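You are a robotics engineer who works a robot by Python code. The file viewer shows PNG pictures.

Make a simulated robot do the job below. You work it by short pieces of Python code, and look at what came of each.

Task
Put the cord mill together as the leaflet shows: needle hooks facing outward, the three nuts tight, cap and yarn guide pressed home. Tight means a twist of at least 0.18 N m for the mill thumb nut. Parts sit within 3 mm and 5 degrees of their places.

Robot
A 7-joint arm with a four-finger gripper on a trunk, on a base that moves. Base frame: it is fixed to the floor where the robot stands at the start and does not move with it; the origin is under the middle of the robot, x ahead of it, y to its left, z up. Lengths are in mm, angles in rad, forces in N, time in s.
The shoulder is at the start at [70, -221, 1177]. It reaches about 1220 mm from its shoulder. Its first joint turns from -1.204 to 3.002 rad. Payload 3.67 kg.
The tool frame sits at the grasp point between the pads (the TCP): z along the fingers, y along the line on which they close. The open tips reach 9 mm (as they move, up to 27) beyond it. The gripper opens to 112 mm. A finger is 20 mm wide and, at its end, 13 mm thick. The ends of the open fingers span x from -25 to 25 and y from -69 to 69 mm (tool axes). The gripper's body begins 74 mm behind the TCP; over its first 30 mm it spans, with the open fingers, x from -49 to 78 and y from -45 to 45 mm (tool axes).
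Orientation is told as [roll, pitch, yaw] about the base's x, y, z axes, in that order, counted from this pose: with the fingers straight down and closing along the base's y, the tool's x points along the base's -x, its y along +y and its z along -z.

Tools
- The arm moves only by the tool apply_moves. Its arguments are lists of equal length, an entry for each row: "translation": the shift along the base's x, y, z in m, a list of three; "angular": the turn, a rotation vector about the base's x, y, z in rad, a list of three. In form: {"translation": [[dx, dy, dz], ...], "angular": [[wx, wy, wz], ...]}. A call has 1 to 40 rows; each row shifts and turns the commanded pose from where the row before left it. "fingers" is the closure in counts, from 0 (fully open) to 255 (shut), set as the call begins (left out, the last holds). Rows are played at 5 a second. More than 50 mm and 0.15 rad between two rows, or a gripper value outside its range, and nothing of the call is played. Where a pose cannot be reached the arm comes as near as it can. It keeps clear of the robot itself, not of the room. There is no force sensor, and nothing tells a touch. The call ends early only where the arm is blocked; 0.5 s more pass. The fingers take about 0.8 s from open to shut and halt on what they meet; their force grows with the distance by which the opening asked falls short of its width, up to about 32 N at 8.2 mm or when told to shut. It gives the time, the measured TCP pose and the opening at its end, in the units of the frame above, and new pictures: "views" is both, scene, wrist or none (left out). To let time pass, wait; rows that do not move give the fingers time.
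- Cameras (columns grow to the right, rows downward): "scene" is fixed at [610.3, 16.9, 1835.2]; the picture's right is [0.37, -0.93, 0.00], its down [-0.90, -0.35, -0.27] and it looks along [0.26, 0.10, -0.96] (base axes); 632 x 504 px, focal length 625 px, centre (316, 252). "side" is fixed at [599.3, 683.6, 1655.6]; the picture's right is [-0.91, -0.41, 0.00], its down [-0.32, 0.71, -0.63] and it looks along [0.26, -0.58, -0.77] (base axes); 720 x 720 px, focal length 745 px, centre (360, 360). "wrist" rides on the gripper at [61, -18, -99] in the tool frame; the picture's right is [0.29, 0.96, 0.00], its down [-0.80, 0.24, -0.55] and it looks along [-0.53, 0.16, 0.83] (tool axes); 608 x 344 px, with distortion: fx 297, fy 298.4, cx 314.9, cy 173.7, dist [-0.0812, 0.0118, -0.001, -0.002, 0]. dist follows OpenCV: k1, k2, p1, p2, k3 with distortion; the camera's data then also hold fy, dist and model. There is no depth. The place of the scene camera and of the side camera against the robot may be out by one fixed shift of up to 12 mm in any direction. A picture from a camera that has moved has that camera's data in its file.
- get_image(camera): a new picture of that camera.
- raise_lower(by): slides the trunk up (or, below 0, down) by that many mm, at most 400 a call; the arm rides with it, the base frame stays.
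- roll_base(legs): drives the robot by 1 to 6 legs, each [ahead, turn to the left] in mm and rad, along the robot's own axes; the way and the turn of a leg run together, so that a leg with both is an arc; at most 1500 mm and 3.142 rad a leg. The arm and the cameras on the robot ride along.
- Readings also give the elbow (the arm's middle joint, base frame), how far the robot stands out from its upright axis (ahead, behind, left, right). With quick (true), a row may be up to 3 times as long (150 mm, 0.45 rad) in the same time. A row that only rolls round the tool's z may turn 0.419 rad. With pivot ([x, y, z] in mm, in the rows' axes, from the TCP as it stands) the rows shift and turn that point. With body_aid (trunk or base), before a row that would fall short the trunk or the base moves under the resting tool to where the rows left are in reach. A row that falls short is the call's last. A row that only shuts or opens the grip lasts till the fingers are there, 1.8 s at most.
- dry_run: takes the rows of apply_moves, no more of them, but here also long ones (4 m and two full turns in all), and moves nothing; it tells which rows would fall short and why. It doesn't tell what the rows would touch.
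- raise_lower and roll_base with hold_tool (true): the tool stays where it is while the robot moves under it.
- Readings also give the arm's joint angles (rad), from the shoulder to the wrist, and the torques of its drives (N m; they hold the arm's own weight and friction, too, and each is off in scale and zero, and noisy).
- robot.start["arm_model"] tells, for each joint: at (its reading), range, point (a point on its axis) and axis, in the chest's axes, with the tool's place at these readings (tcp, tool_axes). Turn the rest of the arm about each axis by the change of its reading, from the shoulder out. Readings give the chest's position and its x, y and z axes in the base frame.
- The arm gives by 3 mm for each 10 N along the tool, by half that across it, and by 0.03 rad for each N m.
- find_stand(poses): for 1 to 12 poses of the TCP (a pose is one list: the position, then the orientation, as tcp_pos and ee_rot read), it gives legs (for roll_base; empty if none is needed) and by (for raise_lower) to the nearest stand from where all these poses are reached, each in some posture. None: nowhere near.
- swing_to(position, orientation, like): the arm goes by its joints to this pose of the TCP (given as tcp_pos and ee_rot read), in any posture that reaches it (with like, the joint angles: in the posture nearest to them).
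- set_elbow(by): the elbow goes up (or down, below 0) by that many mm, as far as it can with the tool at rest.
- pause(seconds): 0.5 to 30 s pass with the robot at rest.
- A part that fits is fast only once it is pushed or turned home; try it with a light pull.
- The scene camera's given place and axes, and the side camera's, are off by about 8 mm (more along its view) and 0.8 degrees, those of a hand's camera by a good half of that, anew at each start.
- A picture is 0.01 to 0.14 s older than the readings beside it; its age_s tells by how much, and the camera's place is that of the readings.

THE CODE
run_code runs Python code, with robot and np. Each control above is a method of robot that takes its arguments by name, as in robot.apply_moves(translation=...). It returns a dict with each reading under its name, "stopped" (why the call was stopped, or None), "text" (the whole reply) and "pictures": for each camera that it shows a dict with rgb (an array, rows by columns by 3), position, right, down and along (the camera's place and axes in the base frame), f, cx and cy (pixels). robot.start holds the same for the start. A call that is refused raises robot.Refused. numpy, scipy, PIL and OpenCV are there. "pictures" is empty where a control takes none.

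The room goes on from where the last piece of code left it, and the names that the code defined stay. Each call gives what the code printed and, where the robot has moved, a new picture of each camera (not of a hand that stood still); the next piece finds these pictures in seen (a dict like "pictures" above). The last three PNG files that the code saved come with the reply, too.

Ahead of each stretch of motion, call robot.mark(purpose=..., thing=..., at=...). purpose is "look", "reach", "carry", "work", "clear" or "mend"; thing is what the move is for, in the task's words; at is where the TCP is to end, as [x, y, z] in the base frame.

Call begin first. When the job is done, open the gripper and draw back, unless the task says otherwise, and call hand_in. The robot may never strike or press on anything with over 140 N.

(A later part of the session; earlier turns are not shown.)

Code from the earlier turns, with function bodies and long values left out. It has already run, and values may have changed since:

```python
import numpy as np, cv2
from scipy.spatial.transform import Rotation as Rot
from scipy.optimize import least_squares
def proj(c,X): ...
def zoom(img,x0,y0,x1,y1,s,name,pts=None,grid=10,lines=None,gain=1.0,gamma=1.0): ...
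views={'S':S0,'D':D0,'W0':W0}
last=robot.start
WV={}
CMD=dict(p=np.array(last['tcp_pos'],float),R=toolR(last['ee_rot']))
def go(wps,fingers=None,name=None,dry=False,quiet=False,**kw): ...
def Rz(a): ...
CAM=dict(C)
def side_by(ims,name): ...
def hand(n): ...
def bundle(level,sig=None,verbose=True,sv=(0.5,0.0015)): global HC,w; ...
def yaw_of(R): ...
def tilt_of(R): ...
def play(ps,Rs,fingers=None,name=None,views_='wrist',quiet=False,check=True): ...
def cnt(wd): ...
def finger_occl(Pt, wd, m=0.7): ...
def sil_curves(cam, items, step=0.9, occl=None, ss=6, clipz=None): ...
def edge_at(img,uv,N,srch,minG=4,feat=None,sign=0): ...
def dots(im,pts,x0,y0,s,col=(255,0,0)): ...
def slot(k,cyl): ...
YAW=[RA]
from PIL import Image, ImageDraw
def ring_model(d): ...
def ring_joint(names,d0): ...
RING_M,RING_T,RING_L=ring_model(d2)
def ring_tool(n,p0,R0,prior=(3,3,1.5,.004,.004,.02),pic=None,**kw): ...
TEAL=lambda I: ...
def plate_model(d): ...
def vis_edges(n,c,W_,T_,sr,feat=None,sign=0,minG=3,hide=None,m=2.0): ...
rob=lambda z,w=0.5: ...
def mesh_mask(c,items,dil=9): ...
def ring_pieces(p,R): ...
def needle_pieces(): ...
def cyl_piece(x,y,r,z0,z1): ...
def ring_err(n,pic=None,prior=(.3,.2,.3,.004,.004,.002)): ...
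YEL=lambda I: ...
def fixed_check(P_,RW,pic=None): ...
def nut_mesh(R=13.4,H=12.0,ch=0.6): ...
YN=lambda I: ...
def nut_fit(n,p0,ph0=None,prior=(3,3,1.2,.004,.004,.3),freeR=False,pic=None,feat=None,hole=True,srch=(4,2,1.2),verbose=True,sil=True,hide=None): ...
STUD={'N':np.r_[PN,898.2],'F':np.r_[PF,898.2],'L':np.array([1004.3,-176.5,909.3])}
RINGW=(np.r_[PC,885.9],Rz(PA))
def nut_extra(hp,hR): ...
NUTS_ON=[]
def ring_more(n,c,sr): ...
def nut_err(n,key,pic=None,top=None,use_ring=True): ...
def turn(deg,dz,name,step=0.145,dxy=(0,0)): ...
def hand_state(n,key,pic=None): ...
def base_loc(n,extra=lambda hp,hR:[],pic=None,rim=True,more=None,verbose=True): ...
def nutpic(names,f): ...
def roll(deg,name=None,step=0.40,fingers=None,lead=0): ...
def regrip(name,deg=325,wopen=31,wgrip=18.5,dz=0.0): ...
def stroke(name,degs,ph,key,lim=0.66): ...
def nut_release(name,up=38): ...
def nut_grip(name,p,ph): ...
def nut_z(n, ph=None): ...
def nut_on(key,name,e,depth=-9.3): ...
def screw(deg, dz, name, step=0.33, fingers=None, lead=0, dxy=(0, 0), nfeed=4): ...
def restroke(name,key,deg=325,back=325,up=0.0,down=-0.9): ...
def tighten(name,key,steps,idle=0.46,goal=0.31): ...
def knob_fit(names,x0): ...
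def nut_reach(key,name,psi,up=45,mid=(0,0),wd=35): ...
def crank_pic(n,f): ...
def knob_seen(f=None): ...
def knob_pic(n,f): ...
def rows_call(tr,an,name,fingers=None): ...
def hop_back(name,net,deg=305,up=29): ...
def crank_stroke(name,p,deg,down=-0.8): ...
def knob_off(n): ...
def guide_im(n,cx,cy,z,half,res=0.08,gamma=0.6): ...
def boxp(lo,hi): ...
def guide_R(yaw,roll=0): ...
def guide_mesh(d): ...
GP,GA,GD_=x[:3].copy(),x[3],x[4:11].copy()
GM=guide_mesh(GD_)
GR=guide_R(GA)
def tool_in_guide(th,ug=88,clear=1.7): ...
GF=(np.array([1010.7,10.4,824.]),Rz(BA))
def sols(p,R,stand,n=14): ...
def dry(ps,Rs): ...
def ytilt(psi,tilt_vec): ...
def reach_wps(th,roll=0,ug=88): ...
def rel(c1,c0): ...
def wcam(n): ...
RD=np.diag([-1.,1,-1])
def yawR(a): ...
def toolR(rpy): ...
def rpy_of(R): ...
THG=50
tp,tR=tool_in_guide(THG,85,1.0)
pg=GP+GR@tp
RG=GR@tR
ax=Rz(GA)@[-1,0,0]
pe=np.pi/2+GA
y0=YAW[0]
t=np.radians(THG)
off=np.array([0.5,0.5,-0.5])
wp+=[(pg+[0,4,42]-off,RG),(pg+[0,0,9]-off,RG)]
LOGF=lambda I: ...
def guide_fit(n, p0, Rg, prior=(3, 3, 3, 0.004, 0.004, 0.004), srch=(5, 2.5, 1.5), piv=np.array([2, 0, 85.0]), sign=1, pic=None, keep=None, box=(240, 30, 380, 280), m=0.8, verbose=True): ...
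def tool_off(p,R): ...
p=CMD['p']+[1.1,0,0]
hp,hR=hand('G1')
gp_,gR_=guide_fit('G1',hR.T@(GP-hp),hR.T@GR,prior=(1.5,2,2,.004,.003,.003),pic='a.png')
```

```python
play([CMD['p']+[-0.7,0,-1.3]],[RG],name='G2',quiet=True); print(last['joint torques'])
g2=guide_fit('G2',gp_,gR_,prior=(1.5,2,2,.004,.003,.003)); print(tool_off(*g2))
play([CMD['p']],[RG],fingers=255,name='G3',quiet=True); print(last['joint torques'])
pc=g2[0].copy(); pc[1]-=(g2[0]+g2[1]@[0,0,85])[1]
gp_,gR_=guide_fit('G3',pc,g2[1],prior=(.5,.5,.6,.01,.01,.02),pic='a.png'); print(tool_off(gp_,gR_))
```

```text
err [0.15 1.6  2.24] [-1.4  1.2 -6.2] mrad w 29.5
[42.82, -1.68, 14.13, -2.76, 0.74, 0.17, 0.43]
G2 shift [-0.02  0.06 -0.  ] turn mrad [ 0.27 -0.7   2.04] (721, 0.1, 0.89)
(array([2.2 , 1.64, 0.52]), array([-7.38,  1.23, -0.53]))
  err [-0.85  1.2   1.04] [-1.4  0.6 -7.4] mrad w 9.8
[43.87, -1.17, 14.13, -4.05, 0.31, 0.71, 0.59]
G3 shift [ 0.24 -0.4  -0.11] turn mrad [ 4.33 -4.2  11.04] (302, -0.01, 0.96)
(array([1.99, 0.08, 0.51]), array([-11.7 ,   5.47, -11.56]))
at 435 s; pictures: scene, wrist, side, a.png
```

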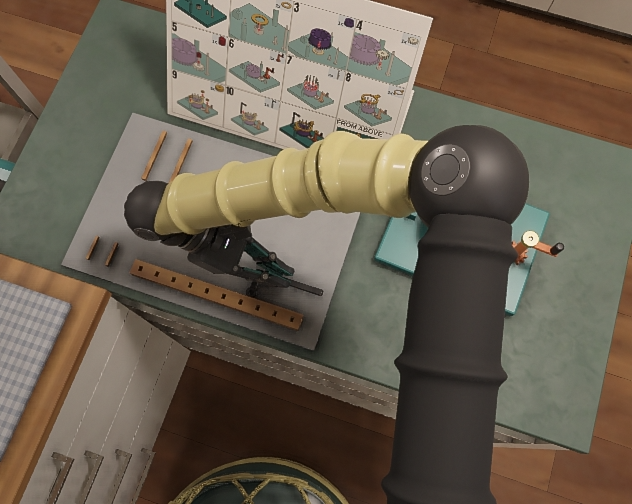

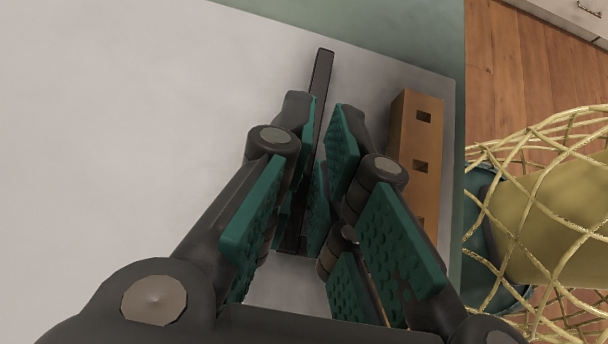

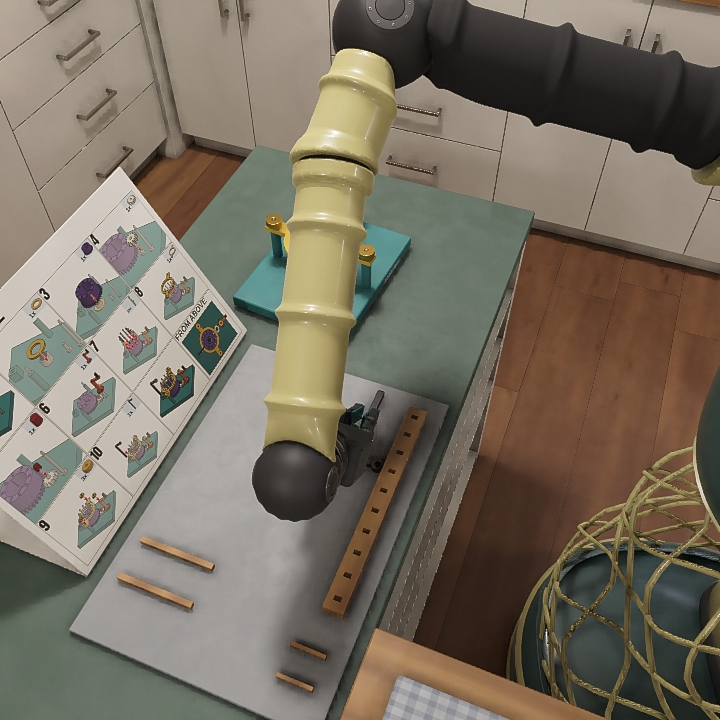

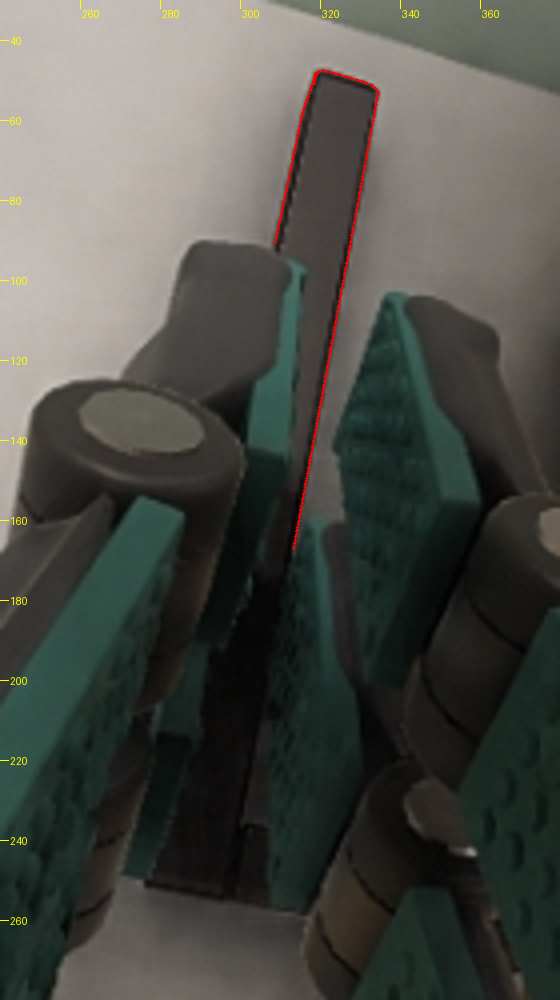

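```python
robot.mark(purpose='carry',thing='yarn guide',at=(GF[0]+GF[1]@tp).tolist())
go([(CMD['p']+[1.5,0,6],RG),(CMD['p']+[5,0,32],RG)],vmax=12,rad=3,name='G4',quiet=True); print(last['joint torques'])
g4=guide_fit('G4',gp_,gR_,prior=(.5,.3,.5,.01,.05,.02),pic='a.png'); print(tool_off(*g4))
side_by([zoom(views[n]['rgb'],260,30,360,280,4,None,grid=1000) for n in('G3','G4')],'b.png')
```

```text
err [ 0.25  2.3  -0.36] [ 1.6  0.7 -3.4] mrad w 9.8
[45.19, -0.87, 15.37, -5.37, 0.46, 1.25, 0.52]
G4 shift [ 0.05 -0.08  0.17] turn mrad [ 0.92 -0.82  9.33] (301, -0.0, 0.91)
(array([ 1.94, -0.14,  0.31]), array([-12.59,   6.34, -20.89]))
at 436 s; pictures: scene, wrist, side, a.png, b.png
```

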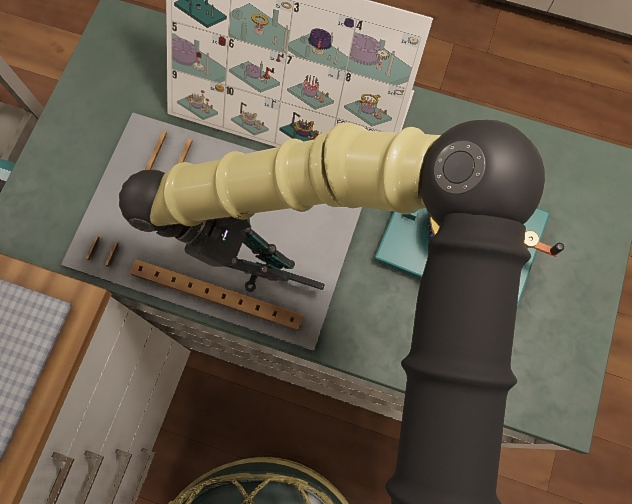

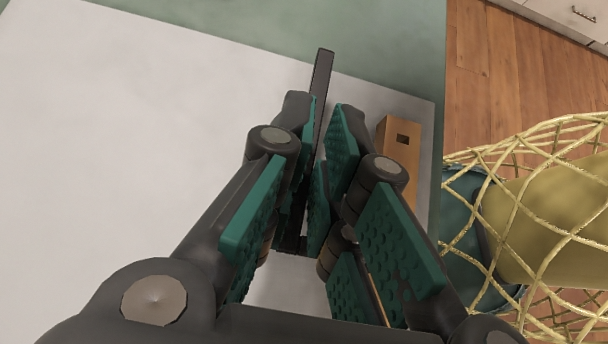

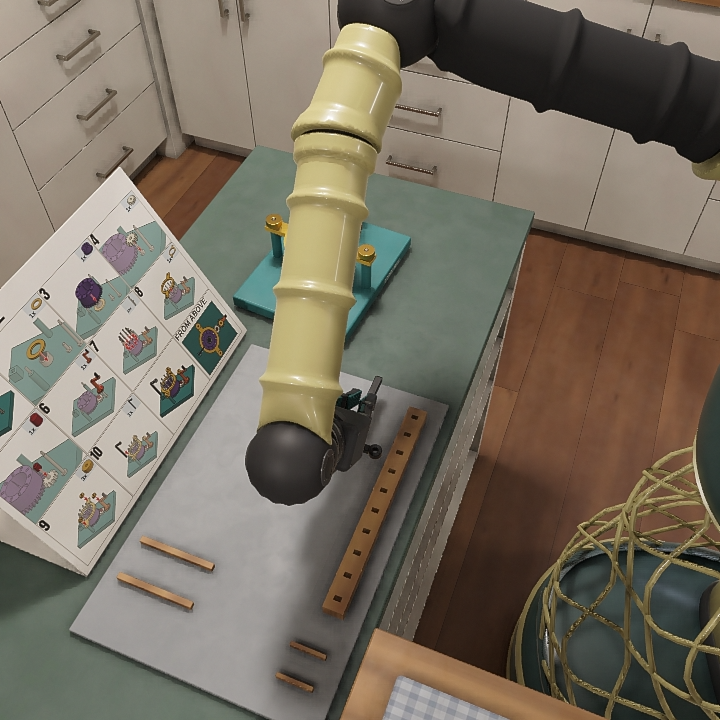

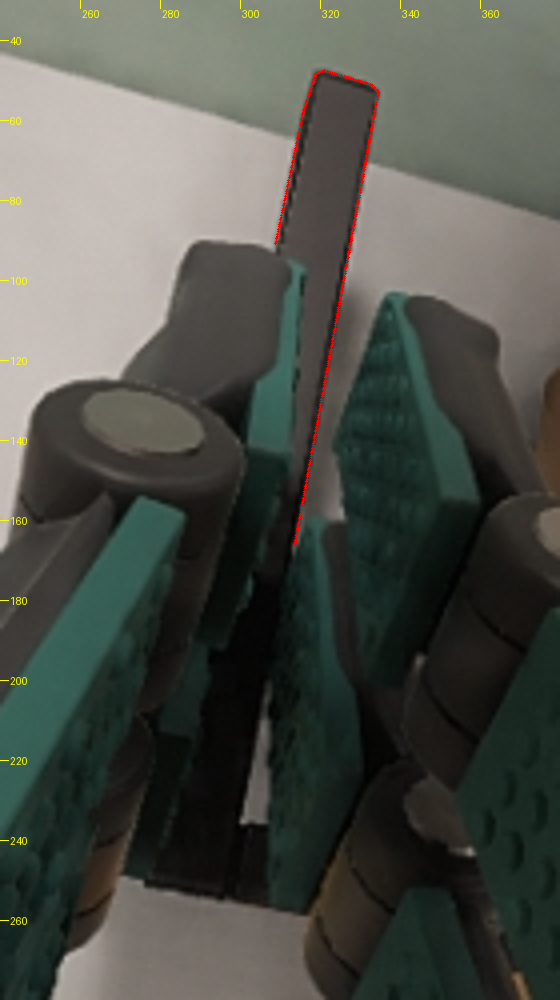

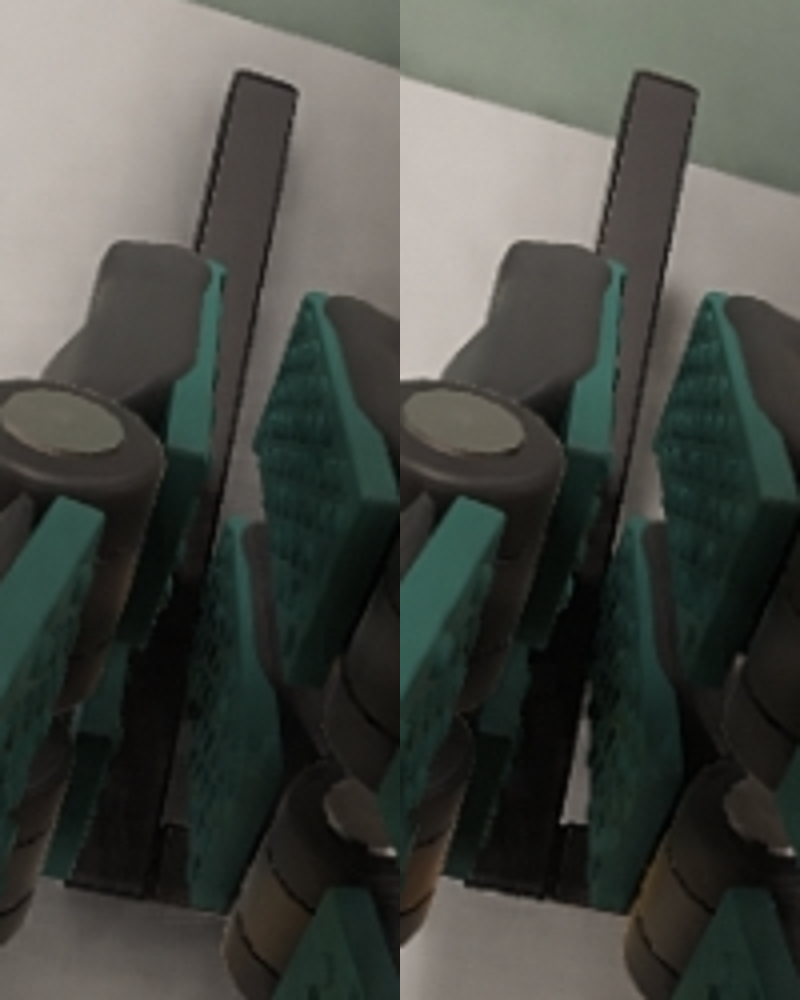

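```python
import inspect
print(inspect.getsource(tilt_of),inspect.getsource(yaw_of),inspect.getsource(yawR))
RF=GF[1]@tR
pF=GF[0]+GF[1]@(-g4[1].T@g4[0])
print('tool in guide',-g4[1].T@g4[0],'pF',pF)
t0,t1=tilt_of(CMD['R']),tilt_of(RF); y0,y1=yaw_of(CMD['R']),yaw_of(RF); print(t0,t1,y0,y1)
```

```text
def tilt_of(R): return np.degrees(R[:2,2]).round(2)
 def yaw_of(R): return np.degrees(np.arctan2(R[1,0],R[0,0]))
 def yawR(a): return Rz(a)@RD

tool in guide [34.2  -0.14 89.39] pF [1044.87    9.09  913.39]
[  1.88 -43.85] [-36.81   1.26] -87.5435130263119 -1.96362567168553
at 436 s; pictures: none, as the robot has not moved
```

```python
def tv_psi(R):
    z=R[:,2]; a=np.cross([0,0,-1.],z); s=np.linalg.norm(a); tv=a/s*np.arctan2(s,-z[2])
    M=Rot.from_rotvec(-tv).as_matrix()@R@RD.T; return tv,np.arctan2(M[1,0],M[0,0])
tv0,ps0=tv_psi(CMD['R']); tv1,ps1=tv_psi(RF)
if ps1>0: ps1-=2*np.pi
print(tv0,np.degrees(ps0),tv1,np.degrees(ps1))
pH=pF+[0,0,28]
from scipy.interpolate import PchipInterpolator as PI_
Nn=32
u=np.r_[0.5,np.ones(Nn-2),0.5]; s=np.cumsum(u)/u.sum()
P=PI_([0,0.12,0.3,0.6,0.85,1],np.array([CMD['p'],[835,184,935],[875,150,1000],[965,70,1020],[1035,15,985],pH]))
sr=np.clip((s-0.02)/0.93,0,1)
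psG=[P(a) for a in s]; RsG=[ytilt(ps0+(ps1-ps0)*b,tv0+(tv1-tv0)*b) for b in sr]
d=[np.linalg.norm(Rot.from_matrix(b@a.T).as_rotvec()) for a,b in zip([CMD['R']]+RsG,RsG)]
print('max rot',max(d),'max step',max(np.linalg.norm(np.diff([CMD['p']]+psG,axis=0),axis=1)))
print(type(GM), len(GM))
for p,R in zip(psG,RsG):
    foot=p+R@g4[0]; top=p+R@(g4[0]+g4[1]@[0,0,119.5]); eye=p+R@(g4[0]+g4[1]@[0,-46,115]); cam=p+R@[75,-18,-99]; wb=p+R@[0,0,-221]
    print(p.round(),'foot',foot.round(),'eye',eye.round(),'cam',cam.round(),'wrist',wb.round())
```

```text
[-0.87 -0.04 -0.  ] 92.4564869736881 [0.02 0.7  0.  ] -181.96362567168552
max rot 0.16084428934641296 max step 17.17874825698603
<class 'list'> 12
[827. 190. 884.] foot [832. 100. 850.] eye [779. 213. 851.] cam [ 844.  218. 1005.] wrist [ 820.  359. 1026.]
[829. 189. 901.] foot [827. 100. 865.] eye [787. 217. 864.] cam [ 837.  212. 1024.] wrist [ 826.  354. 1048.]
[831. 187. 917.] foot [823. 100. 878.] eye [797. 221. 878.] cam [ 830.  206. 1041.] wrist [ 833.  347. 1069.]
[834. 185. 932.] foot [819. 100. 889.] eye [808. 224. 891.] cam [ 823.  201. 1056.] wrist [ 841.  340. 1089.]
[838. 181. 946.] foot [816. 101. 899.] eye [822. 224. 904.] cam [ 818.  197. 1069.] wrist [ 851.  332. 1107.]
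[844. 176. 960.] foot [816. 100. 910.] eye [837. 222. 918.] cam [ 815.  193. 1081.] wrist [ 862.  322. 1126.]
[852. 170. 974.] foot [818.  99. 920.] eye [854. 217. 932.] cam [ 815.  189. 1093.] wrist [ 874.  310. 1143.]
[860. 163. 986.] foot [821.  98. 928.] eye [872. 209. 945.] cam [ 816.  186. 1102.] wrist [ 888.  298. 1159.]
[868. 156. 995.] foot [825.  96. 934.] eye [890. 199. 956.] cam [ 820.  185. 1108.] wrist [ 902.  285. 1172.]
[ 877.  149. 1001.] foot [830.  96. 936.] eye [907. 189. 964.] cam [ 825.  184. 1109.] wrist [ 916.  272. 1180.]
[ 885.  141. 1004.] foot [836.  95. 936.] eye [924. 176. 969.] cam [ 832.  185. 1110.] wrist [ 930.  258. 1186.]
[ 894.  133. 1008.] foot [843.  94. 937.] eye [940. 161. 975.] cam [ 842.  185. 1109.] wrist [ 945.  244. 1192.]
[ 904.  124. 1011.] foot [852.  92. 937.] eye [955. 145. 981.] cam [ 854.  185. 1109.] wrist [ 960.  229. 1197.]
[ 914.  115. 1013.] foot [861.  90. 937.] eye [969. 127. 986.] cam [ 869.  184. 1108.] wrist [ 975.  214. 1201.]
[ 924.  106. 1016.] foot [872.  88. 938.] eye [982. 109. 991.] cam [ 886.  183. 1107.] wrist [ 991.  198. 1205.]
[ 934.   97. 1017.] foot [883.  85. 937.] eye [993.  91. 995.] cam [ 905.  181. 1106.] wrist [1006.  183. 1208.]
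[ 945.   88. 1019.] foot [895.  81. 937.] eye [1002.   72.  999.] cam [ 925.  178. 1104.] wrist [1022.  167. 1210.]
[ 954.   79. 1020.] foot [907.  77. 936.] eye [1009.   54. 1002.] cam [ 946.  174. 1101.] wrist [1037.  152. 1211.]
[ 964.   71. 1020.] foot [919.  73. 935.] eye [1015.   37. 1005.] cam [ 968.  169. 1098.] wrist [1052.  138. 1211.]
[ 974.   63. 1019.] foot [932.  69. 934.] eye [1019.   21. 1007.] cam [ 992.  162. 1094.] wrist [1068.  123. 1210.]
[ 985.   54. 1017.] foot [945.  63. 930.] eye [1023.    6. 1008.] cam [1016.  153. 1088.] wrist [1083.  108. 1207.]
[ 995.   45. 1013.] foot [959.  56. 925.] eye [1027.   -9. 1007.] cam [1041.  141. 1080.] wrist [1100.   92. 1202.]
[1006.   37. 1008.] foot [972.  48. 920.] eye [1029.  -22. 1005.] cam [1066.  128. 1071.] wrist [1115.   77. 1196.]
[1016.   29. 1003.] foot [984.  40. 914.] eye [1030.  -32. 1003.] cam [1089.  114. 1061.] wrist [1130.   63. 1189.]
[1025.   22.  997.] foot [994.  33. 907.] eye [1029.  -40. 1000.] cam [1109.   98. 1050.] wrist [1144.   50. 1181.]
[1031.   18.  990.] foot [1001.   27.  900.] eye [1026.  -44.  998.] cam [1127.   83. 1038.] wrist [1155.   38. 1172.]
[1035.   15.  984.] foot [1006.   23.  893.] eye [1022.  -45.  996.] cam [1140.   69. 1027.] wrist [1164.   29. 1163.]
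[1039.   13.  977.] foot [1008.   19.  886.] eye [1017.  -44.  993.] cam [1151.   54. 1014.] wrist [1172.   20. 1153.]
[1041.   11.  968.] foot [1010.   15.  878.] eye [1012.  -40.  988.] cam [1160.   39. 1000.] wrist [1179.   12. 1140.]
[1044.   10.  958.] foot [1010.   12.  868.] eye [1009.  -36.  983.] cam [1165.   24.  985.] wrist [1185.    5. 1127.]
[1045.    9.  947.] foot [1011.   11.  857.] eye [1010.  -37.  972.] cam [1166.   23.  975.] wrist [1187.    4. 1116.]
[1045.    9.  941.] foot [1011.   11.  852.] eye [1010.  -37.  966.] cam [1167.   23.  969.] wrist [1187.    4. 1111.]
at 436 s; pictures: none, as the robot has not moved
```

```python
from PIL import Image, ImageDraw
a=robot.get_image(camera='scene')['pictures']['scene']['rgb']; b=robot.get_image(camera='side')['pictures']['side']['rgb']
def drawpts(img,c,pts,k=2):
    im=Image.fromarray(img).resize((img.shape[1]*k,img.shape[0]*k),Image.LANCZOS); d=ImageDraw.Draw(im)
    for u_,v_ in proj(c,np.array(pts,float)): d.ellipse([u_*k-2,v_*k-2,u_*k+2,v_*k+2],fill=(255,0,0))
    return im
cor=[pF+RF@[x,y,z] for x in(-49,78) for y in(-45,45) for z in(-74,-130)]+[[1213,79,1064],[1043,72,806]]
drawpts(a,CAM['S'],cor).save('a.png'); drawpts(b,CAM['D'],cor).save('b.png')
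print(np.array(cor).round())
```

```text
[[1056.   54. 1002.]
 [1092.   52. 1044.]
 [1053.  -36. 1002.]
 [1089.  -37. 1044.]
 [1154.   50.  920.]
 [1190.   49.  963.]
 [1151.  -40.  920.]
 [1187.  -41.  963.]
 [1213.   79. 1064.]
 [1043.   72.  806.]]
at 436 s; pictures: a.png, b.png
```

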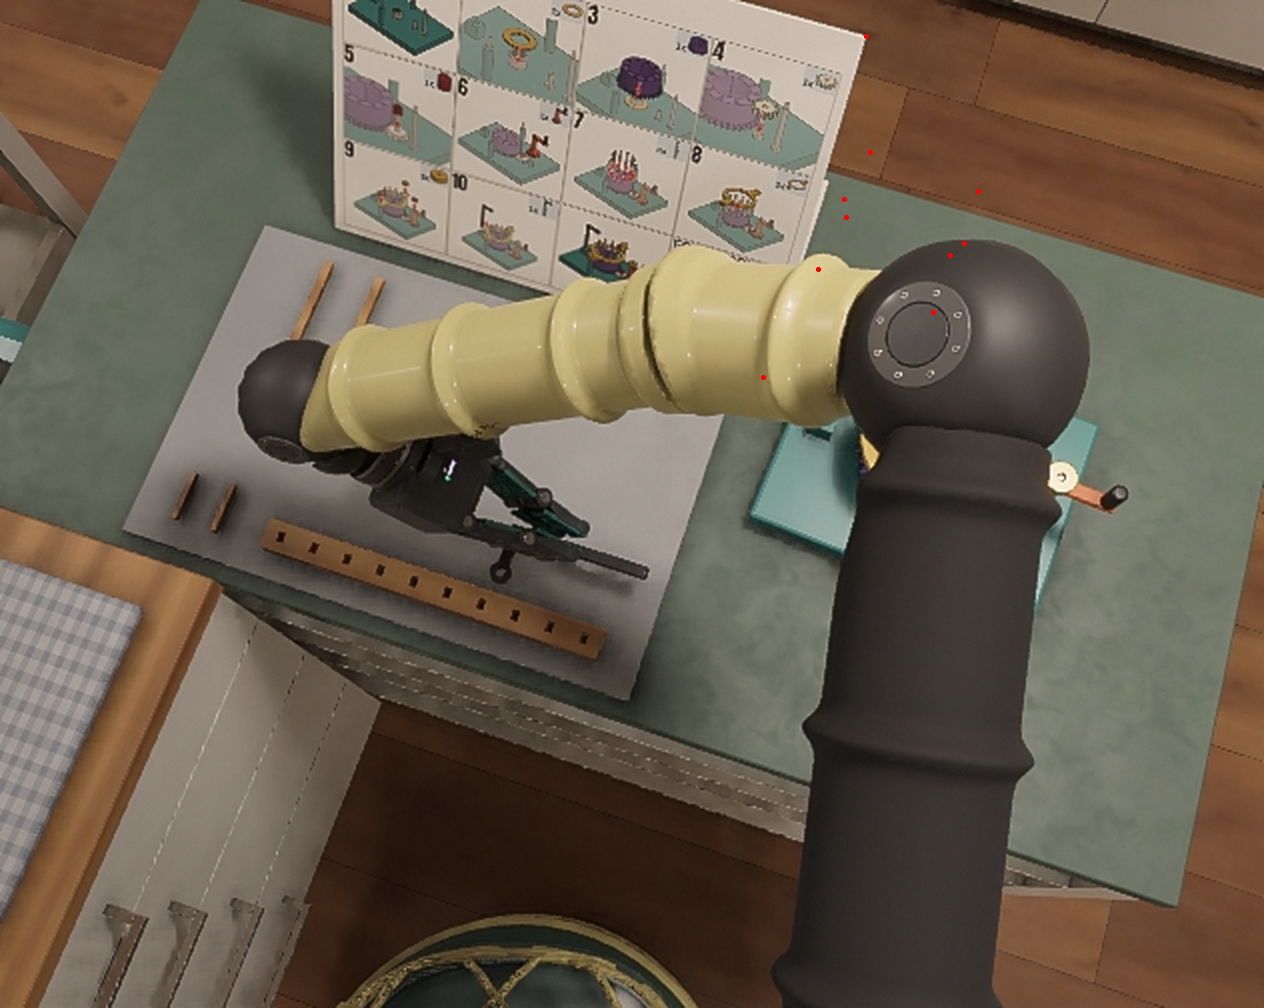

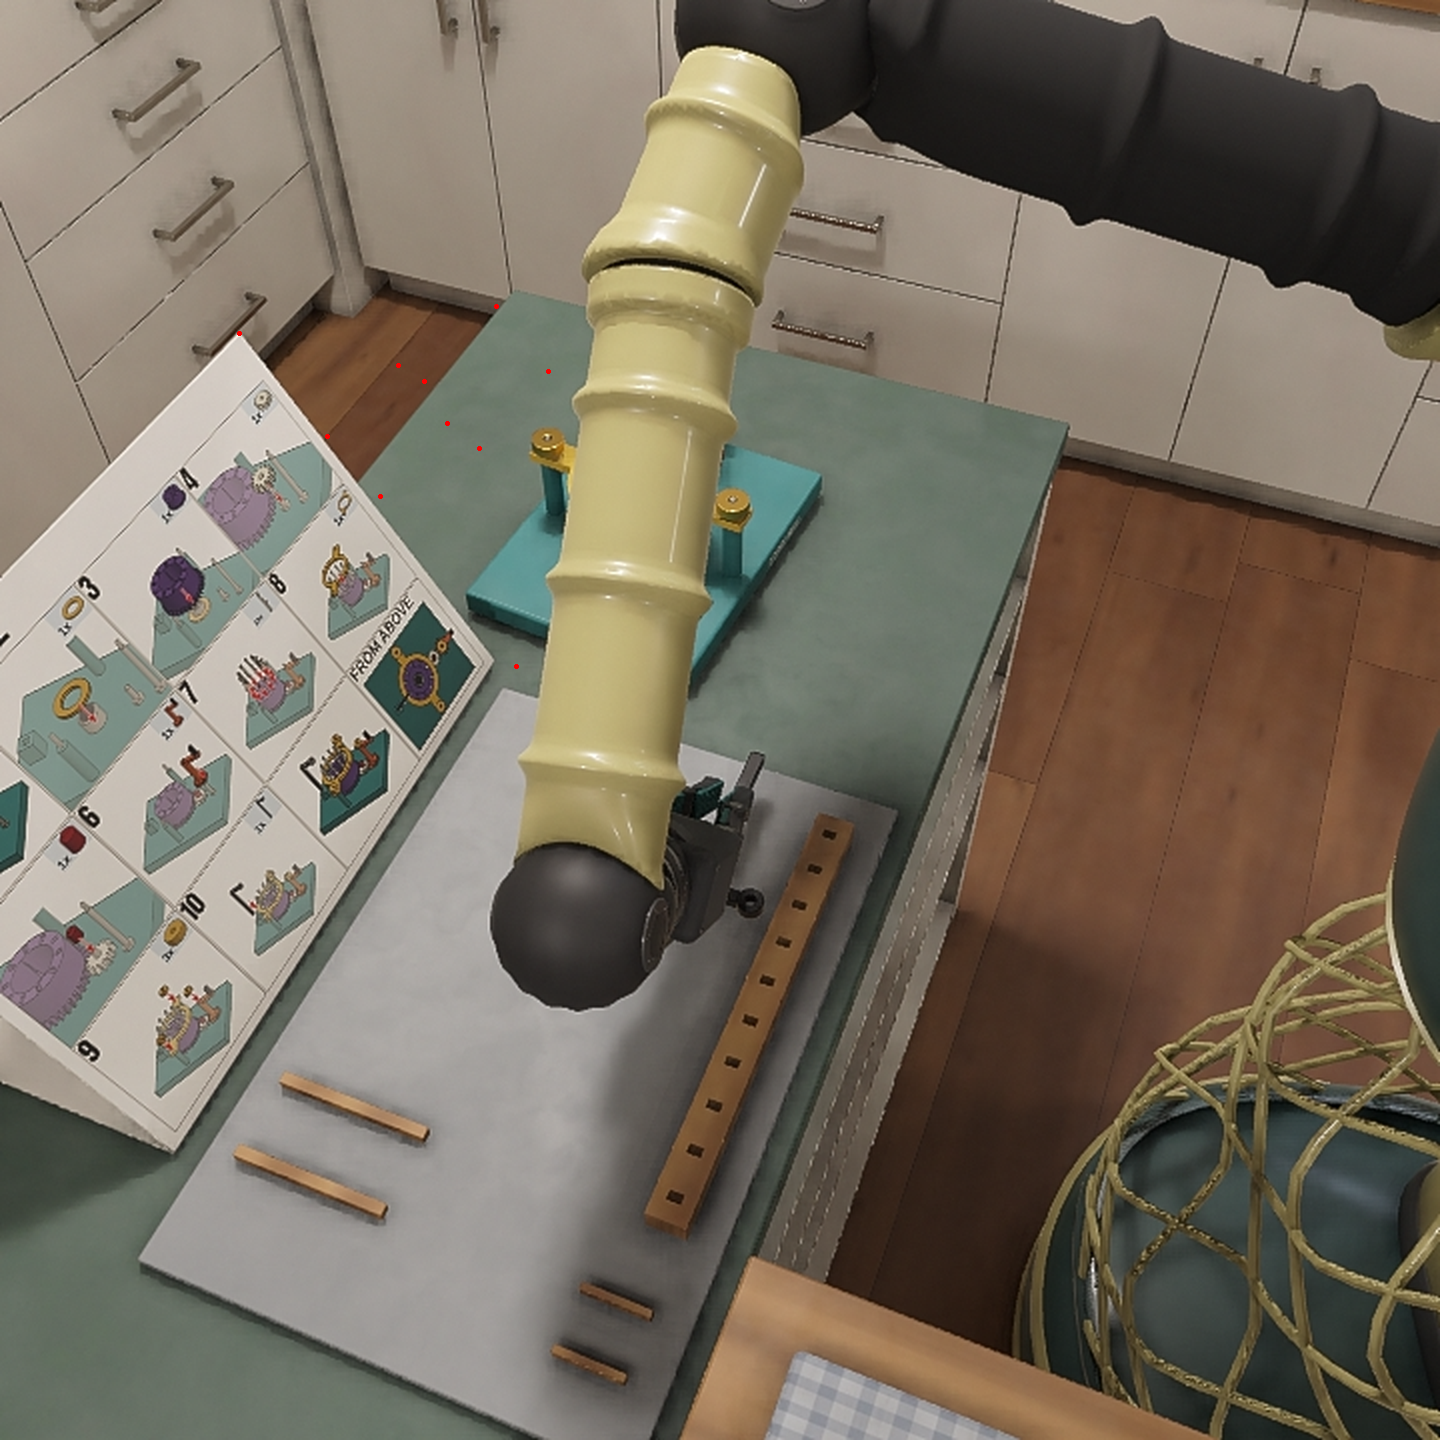

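```python
Nn=38
u=np.r_[0.5,np.ones(Nn-2),0.5]; s=np.cumsum(u)/u.sum()
P=PI_([0,0.12,0.3,0.58,0.84,1],np.array([CMD['p'],[835,184,935],[875,145,1000],[960,55,1022],[1033,12,995],pH]))
sr=np.clip((s-0.02)/0.9,0,1)
psG=[P(a) for a in s]; RsG=[ytilt(ps0+(ps1-ps0)*b,tv0+(tv1-tv0)*b) for b in sr]
d=[np.linalg.norm(Rot.from_matrix(b@a.T).as_rotvec()) for a,b in zip([CMD['R']]+RsG,RsG)]
print('max rot',max(d),'max step',max(np.linalg.norm(np.diff([CMD['p']]+psG,axis=0),axis=1)))
LF=np.array([[1055+0.61*(z-806)+dx,y,z] for z in np.arange(806,1066,5) for y in np.arange(74,300,5) for dx in (0,)]+[[x,74,z] for z in np.arange(806,1066,5) for x in np.arange(1055+0.61*(z-806),1220,5)])
from scipy.spatial import cKDTree
kt=cKDTree(LF)
BX=np.array([[x,y,z] for x in np.linspace(-49,80,8) for y in np.linspace(-48,48,6) for z in np.linspace(-74,-135,4)])
out=[]
for p,R in zip(psG,RsG):
    foot=p+R@g4[0]
    out.append((round(kt.query(p+BX@R.T)[0].min()),round(kt.query(p+R@[0,0,-221])[0]-47),foot.round().tolist()))
print(out)
print(dry(psG,RsG))
```

```text
max rot 0.13926718073142078 max step 14.489699145783607
[(203, 273, [831.0, 100.0, 849.0]), (206, 278, [828.0, 100.0, 862.0]), (209, 281, [824.0, 100.0, 873.0]), (213, 284, [820.0, 100.0, 882.0]), (216, 285, [817.0, 101.0, 891.0]), (219, 286, [815.0, 101.0, 900.0]), (222, 285, [815.0, 100.0, 909.0]), (226, 283, [816.0, 99.0, 917.0]), (228, 280, [819.0, 97.0, 924.0]), (231, 276, [822.0, 95.0, 930.0]), (228, 271, [826.0, 94.0, 934.0]), (218, 265, [830.0, 92.0, 935.0]), (208, 257, [835.0, 91.0, 936.0]), (198, 249, [841.0, 88.0, 937.0]), (189, 241, [849.0, 85.0, 937.0]), (181, 232, [857.0, 81.0, 938.0]), (173, 222, [866.0, 77.0, 939.0]), (167, 213, [875.0, 73.0, 939.0]), (161, 203, [885.0, 68.0, 939.0]), (156, 194, [895.0, 64.0, 939.0]), (153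, 184, [906.0, 61.0, 938.0]), (152, 175, [916.0, 58.0, 937.0]), (142, 165, [926.0, 55.0, 936.0]), (123, 155, [938.0, 51.0, 934.0]), (103, 144, [949.0, 47.0, 931.0]), (85, 133, [960.0, 42.0, 928.0]), (68, 122, [971.0, 38.0, 924.0]), (53, 112, [981.0, 33.0, 920.0]), (45, 103, [989.0, 29.0, 916.0]), (46, 95, [996.0, 25.0, 912.0]), (43, 88, [1001.0, 21.0, 907.0]), (36, 82, [1004.0, 18.0, 902.0]), (24, 75, [1006.0, 16.0, 896.0]), (15, 67, [1007.0, 13.0, 888.0]), (21, 60, [1009.0, 11.0, 879.0]), (21, 52, [1010.0, 11.0, 869.0]), (21, 45, [1011.0, 11.0, 857.0]), (21, 42, [1011.0, 11.0, 852.0])]
every row is in reach
at 436 s; pictures: scene, wrist, side
```

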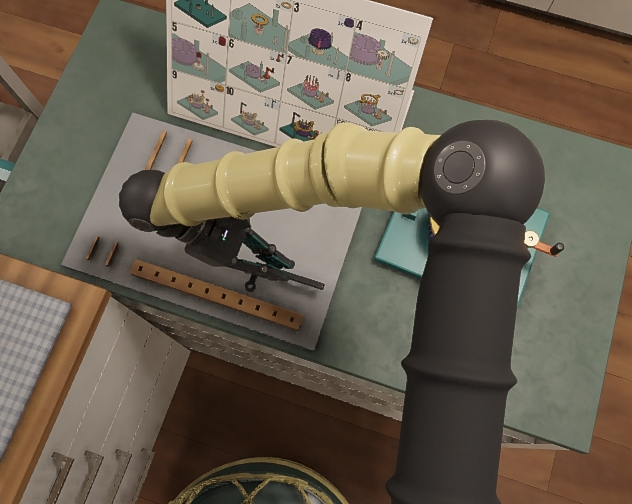

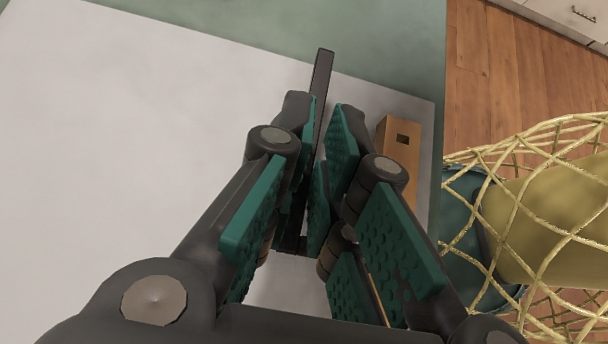

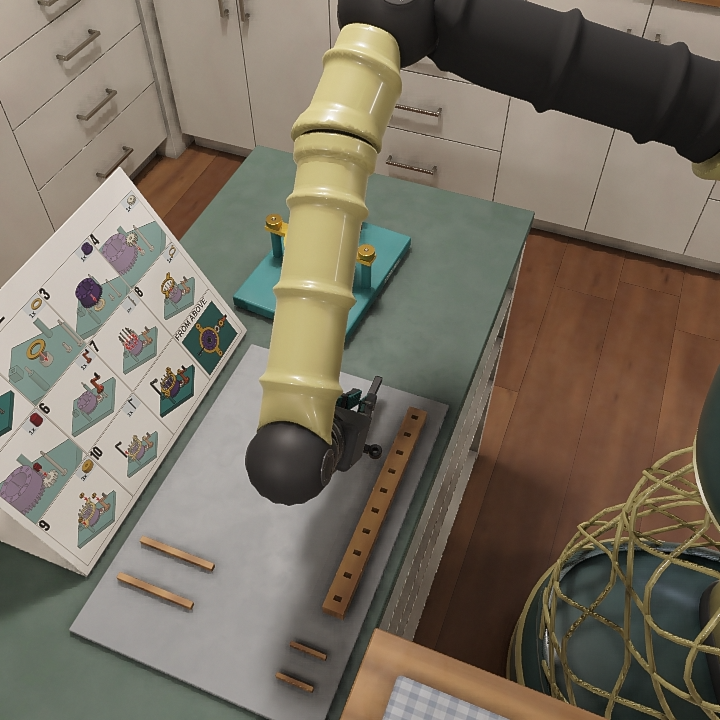

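```python
sr=np.clip((s-0.015)/0.86,0,1)
RsG=[ytilt(ps0+(ps1-ps0)*b,tv0+(tv1-tv0)*b) for b in sr]
print(max(np.linalg.norm(Rot.from_matrix(b@a.T).as_rotvec()) for a,b in zip([CMD['R']]+RsG,RsG)),min(kt.query(p+BX@R.T)[0].min() for p,R in zip(psG,RsG)))
robot.mark(purpose='carry',thing='yarn guide',at=[float(v) for v in pF])
r=play(psG,RsG,name='G5'); YAW[0]=ps1
print(last['joint angles'],last['joint torques'])
```

```text
0.14573504225199727 20.51870244810404
t 443.9 tcp [1043.4, 9.2, 939.2] rot [0.001, -0.697, 3.106] w 9.8 stopped None
  q [2.046, 0.62, 0.588, 1.393, 2.632, 1.557, 0.663] tau [47.31, -11.21, 14.45, -10.22, 0.94, 0.69, 0.43] chest [242.1, 43.5, 1169.2]
  err [-1.47  0.11 -2.19] [-0.8 -1.1 -0.7] mrad w 9.8
[2.046, 0.62, 0.588, 1.393, 2.632, 1.557, 0.663] [47.31, -11.21, 14.45, -10.22, 0.94, 0.69, 0.43]
at 444 s; pictures: scene, wrist, side
```

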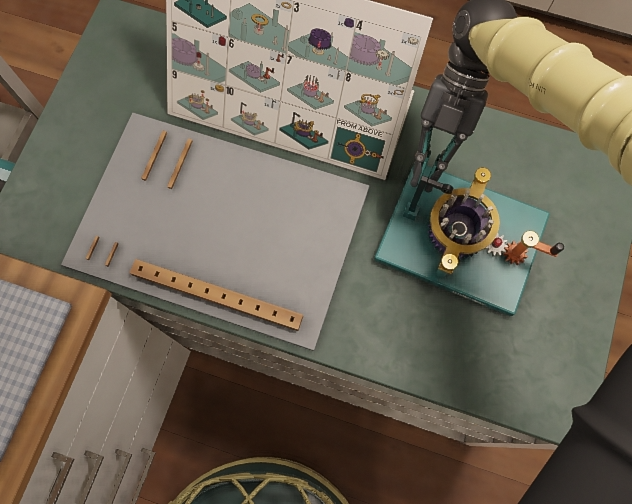

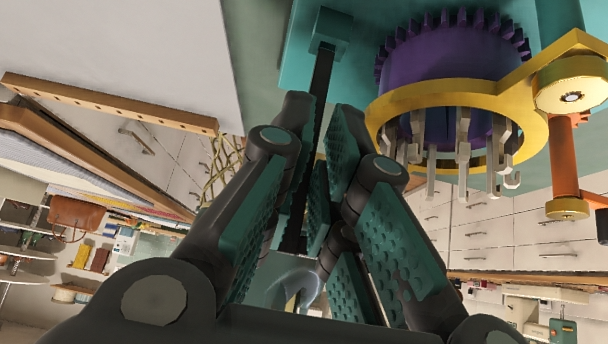

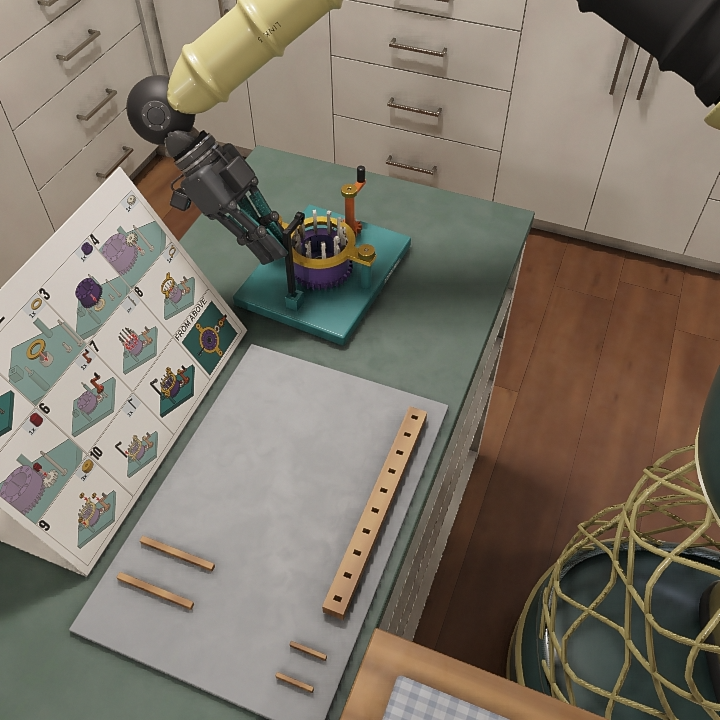

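```python
zoom(views['G5']['rgb'],290,0,370,80,12,None,grid=10).save('a.png')
sd=seen['side']['rgb']; sc=seen['scene']['rgb']
def gam(im,g=0.6): return (255*(im/255.)**g).astype(np.uint8)
zoom(gam(views['G5']['rgb']),290,0,370,80,12,None,grid=1000).save('a.png')
side_by([zoom(gam(sd),265,205,325,320,8,None,grid=1000),zoom(gam(sc),390,150,470,240,10,None,grid=1000)],'b.png')
```

```text
at 444 s; pictures: a.png, b.png
```

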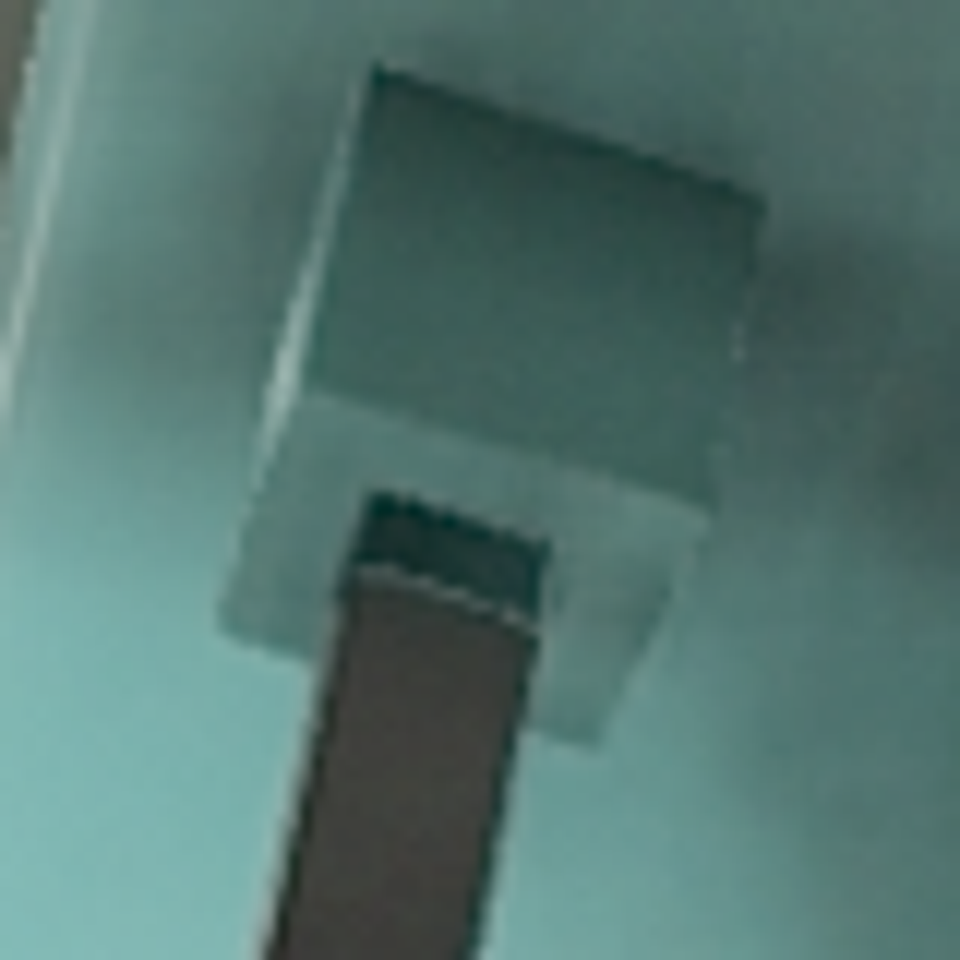

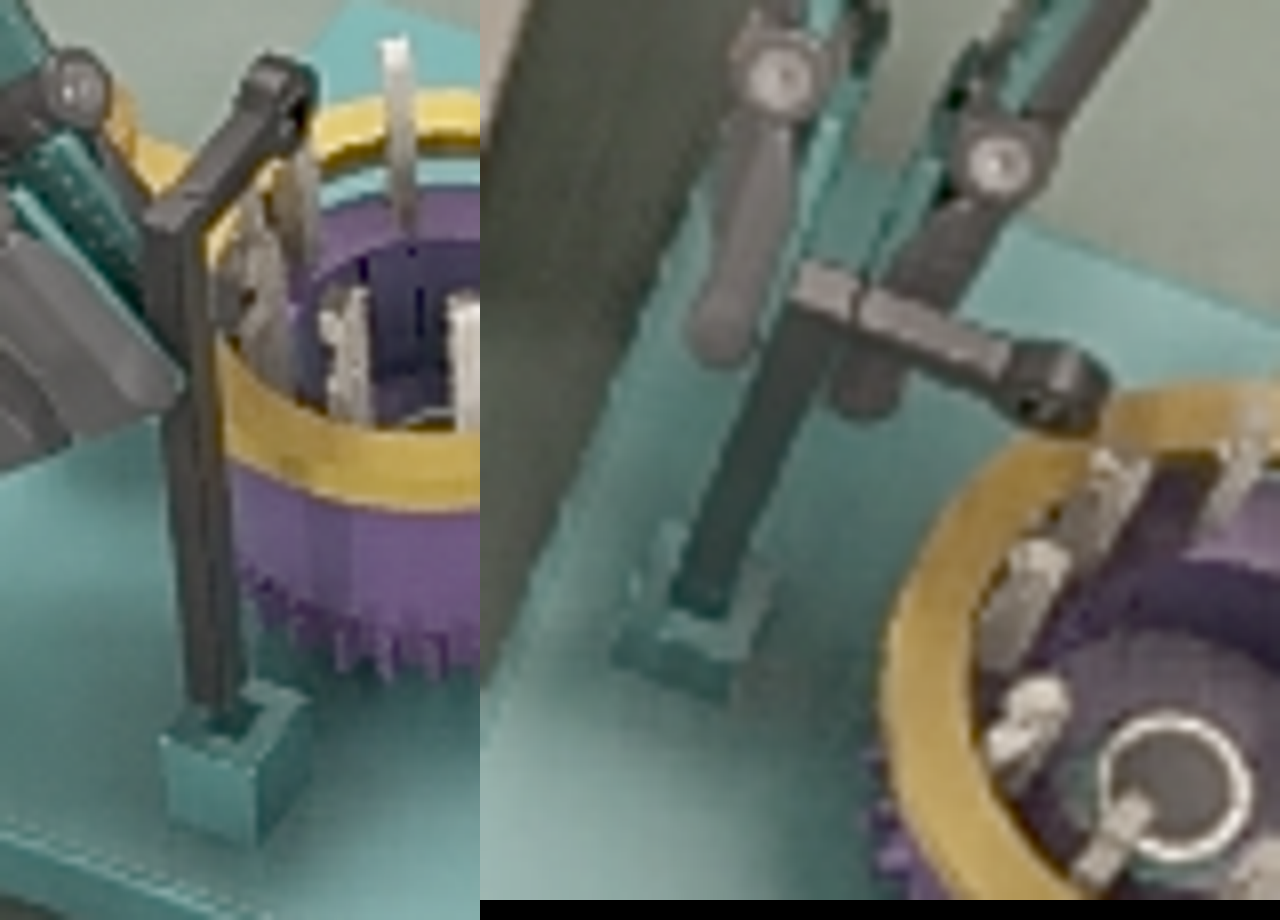

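```python
print(GD_, [np.array(g).shape for g in GM][:3] if not isinstance(GM[0],tuple) else [type(x) for x in GM[0]])
g5=guide_fit('G5',g4[0],g4[1],sign=0,pic='a.png')
print(g5)
```

```text
[119.51   9.74   1.86  37.05   4.55   9.03   3.66] [<class 'numpy.ndarray'>, <class 'list'>]
G5 shift [ 0.19  0.22 -0.45] turn mrad [-5.04 -0.77  1.59] (304, 0.06, 0.9)
(array([32.31, -0.35, 90.44]), array([[ 0.76, -0.02, -0.65],
       [-0.02, -1.  ,  0.01],
       [-0.65,  0.01, -0.76]]))
at 444 s; pictures: a.png
```

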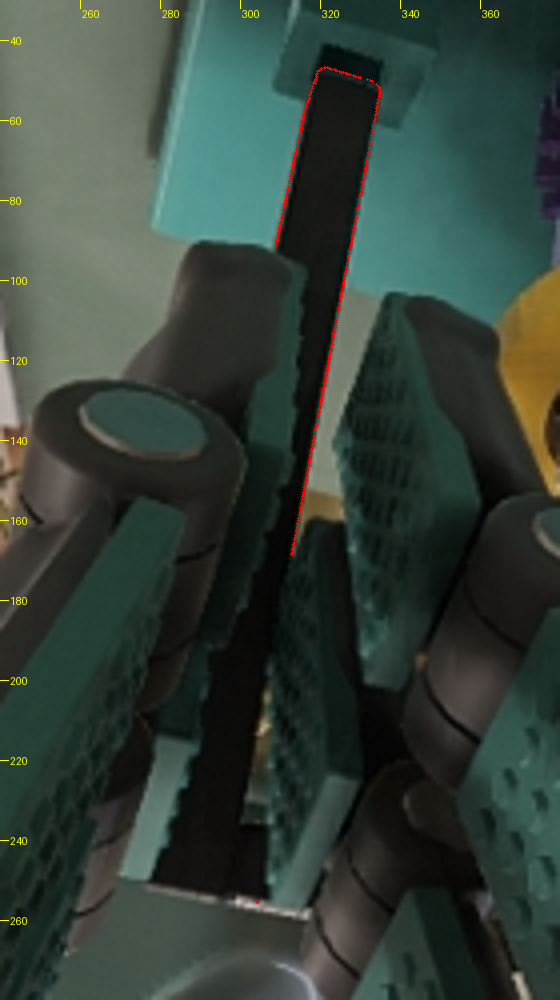

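```python
hp,hR=hand('G5'); gp=hp+hR@g5[0]; gR=hR@g5[1]
print('by arm readings: foot',gp,Rot.from_matrix(gR@GF[1].T).as_rotvec()*1000)
def gex(hp,hR): return [hp+(g5[0]+P_@g5[1].T)@hR.T for P_,E_ in GM]
def ring_more2(n,c,sr):
    W_=RINGW[0]+RING_M@RINGW[1].T; T_=RING_T@RINGW[1].T; k=(RING_L<=3)
    hide=mesh_mask(c,needle_pieces()+[cyl_piece(*STUD[j][:2],14,885,899) for j in 'NF']+[cyl_piece(1004.3,-176.5,14,822,913)])
    W_=W_[k][::2];T_=T_[k][::2]; return [(W_,)+vis_edges(n,c,W_,T_,sr,hide=hide)]
base_loc('G5',gex,'a.png',rim=False,more=ring_more2)
hp,hR=hand('G5'); gp=hp+hR@g5[0]; gR=hR@g5[1]
print('by mill: hand',hp,'foot',gp,Rot.from_matrix(gR@GF[1].T).as_rotvec()*1000)
def wire(c,items):
    return [proj(c,p+P_[[a,b]]@R.T) for pcs,p,R in items for P_,E_ in pcs for a,b in E_]
SK=[boxp((-12,-12,-1.5),(12,12,21)),boxp((-5.2,-5.2,21),(5.2,5.2,21))]
its=[(GM,gp,gR),(SK,GF[0],GF[1])]
FX={'D':sd,'S':sc}
side_by([zoom(gam(sd),275,205,315,320,9,None,grid=1000,lines=wire(CAM['D'],its)),zoom(gam(sc),400,170,460,225,14,None,grid=1000,lines=wire(CAM['S'],its))],'b.png')
zoom(gam(views['G5']['rgb']),290,0,370,80,12,'c.png',grid=1000,lines=wire(CAM['G5'],its))
```

```text
by arm readings: foot [1011.67   10.42  848.88] [ 6.97 -9.39 24.65]
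G5 dcam [-0.23 -0.43 -0.01] [ 1.63 -0.88 -0.73] [(54, 0.2, 0.8), (95, 0.12, 0.95)]
by mill: hand [1044.89    9.2   938.8 ] foot [1011.6    10.46  848.73] [ 5.76 -8.09 25.55]
at 444 s; pictures: a.png, b.png, c.png
```

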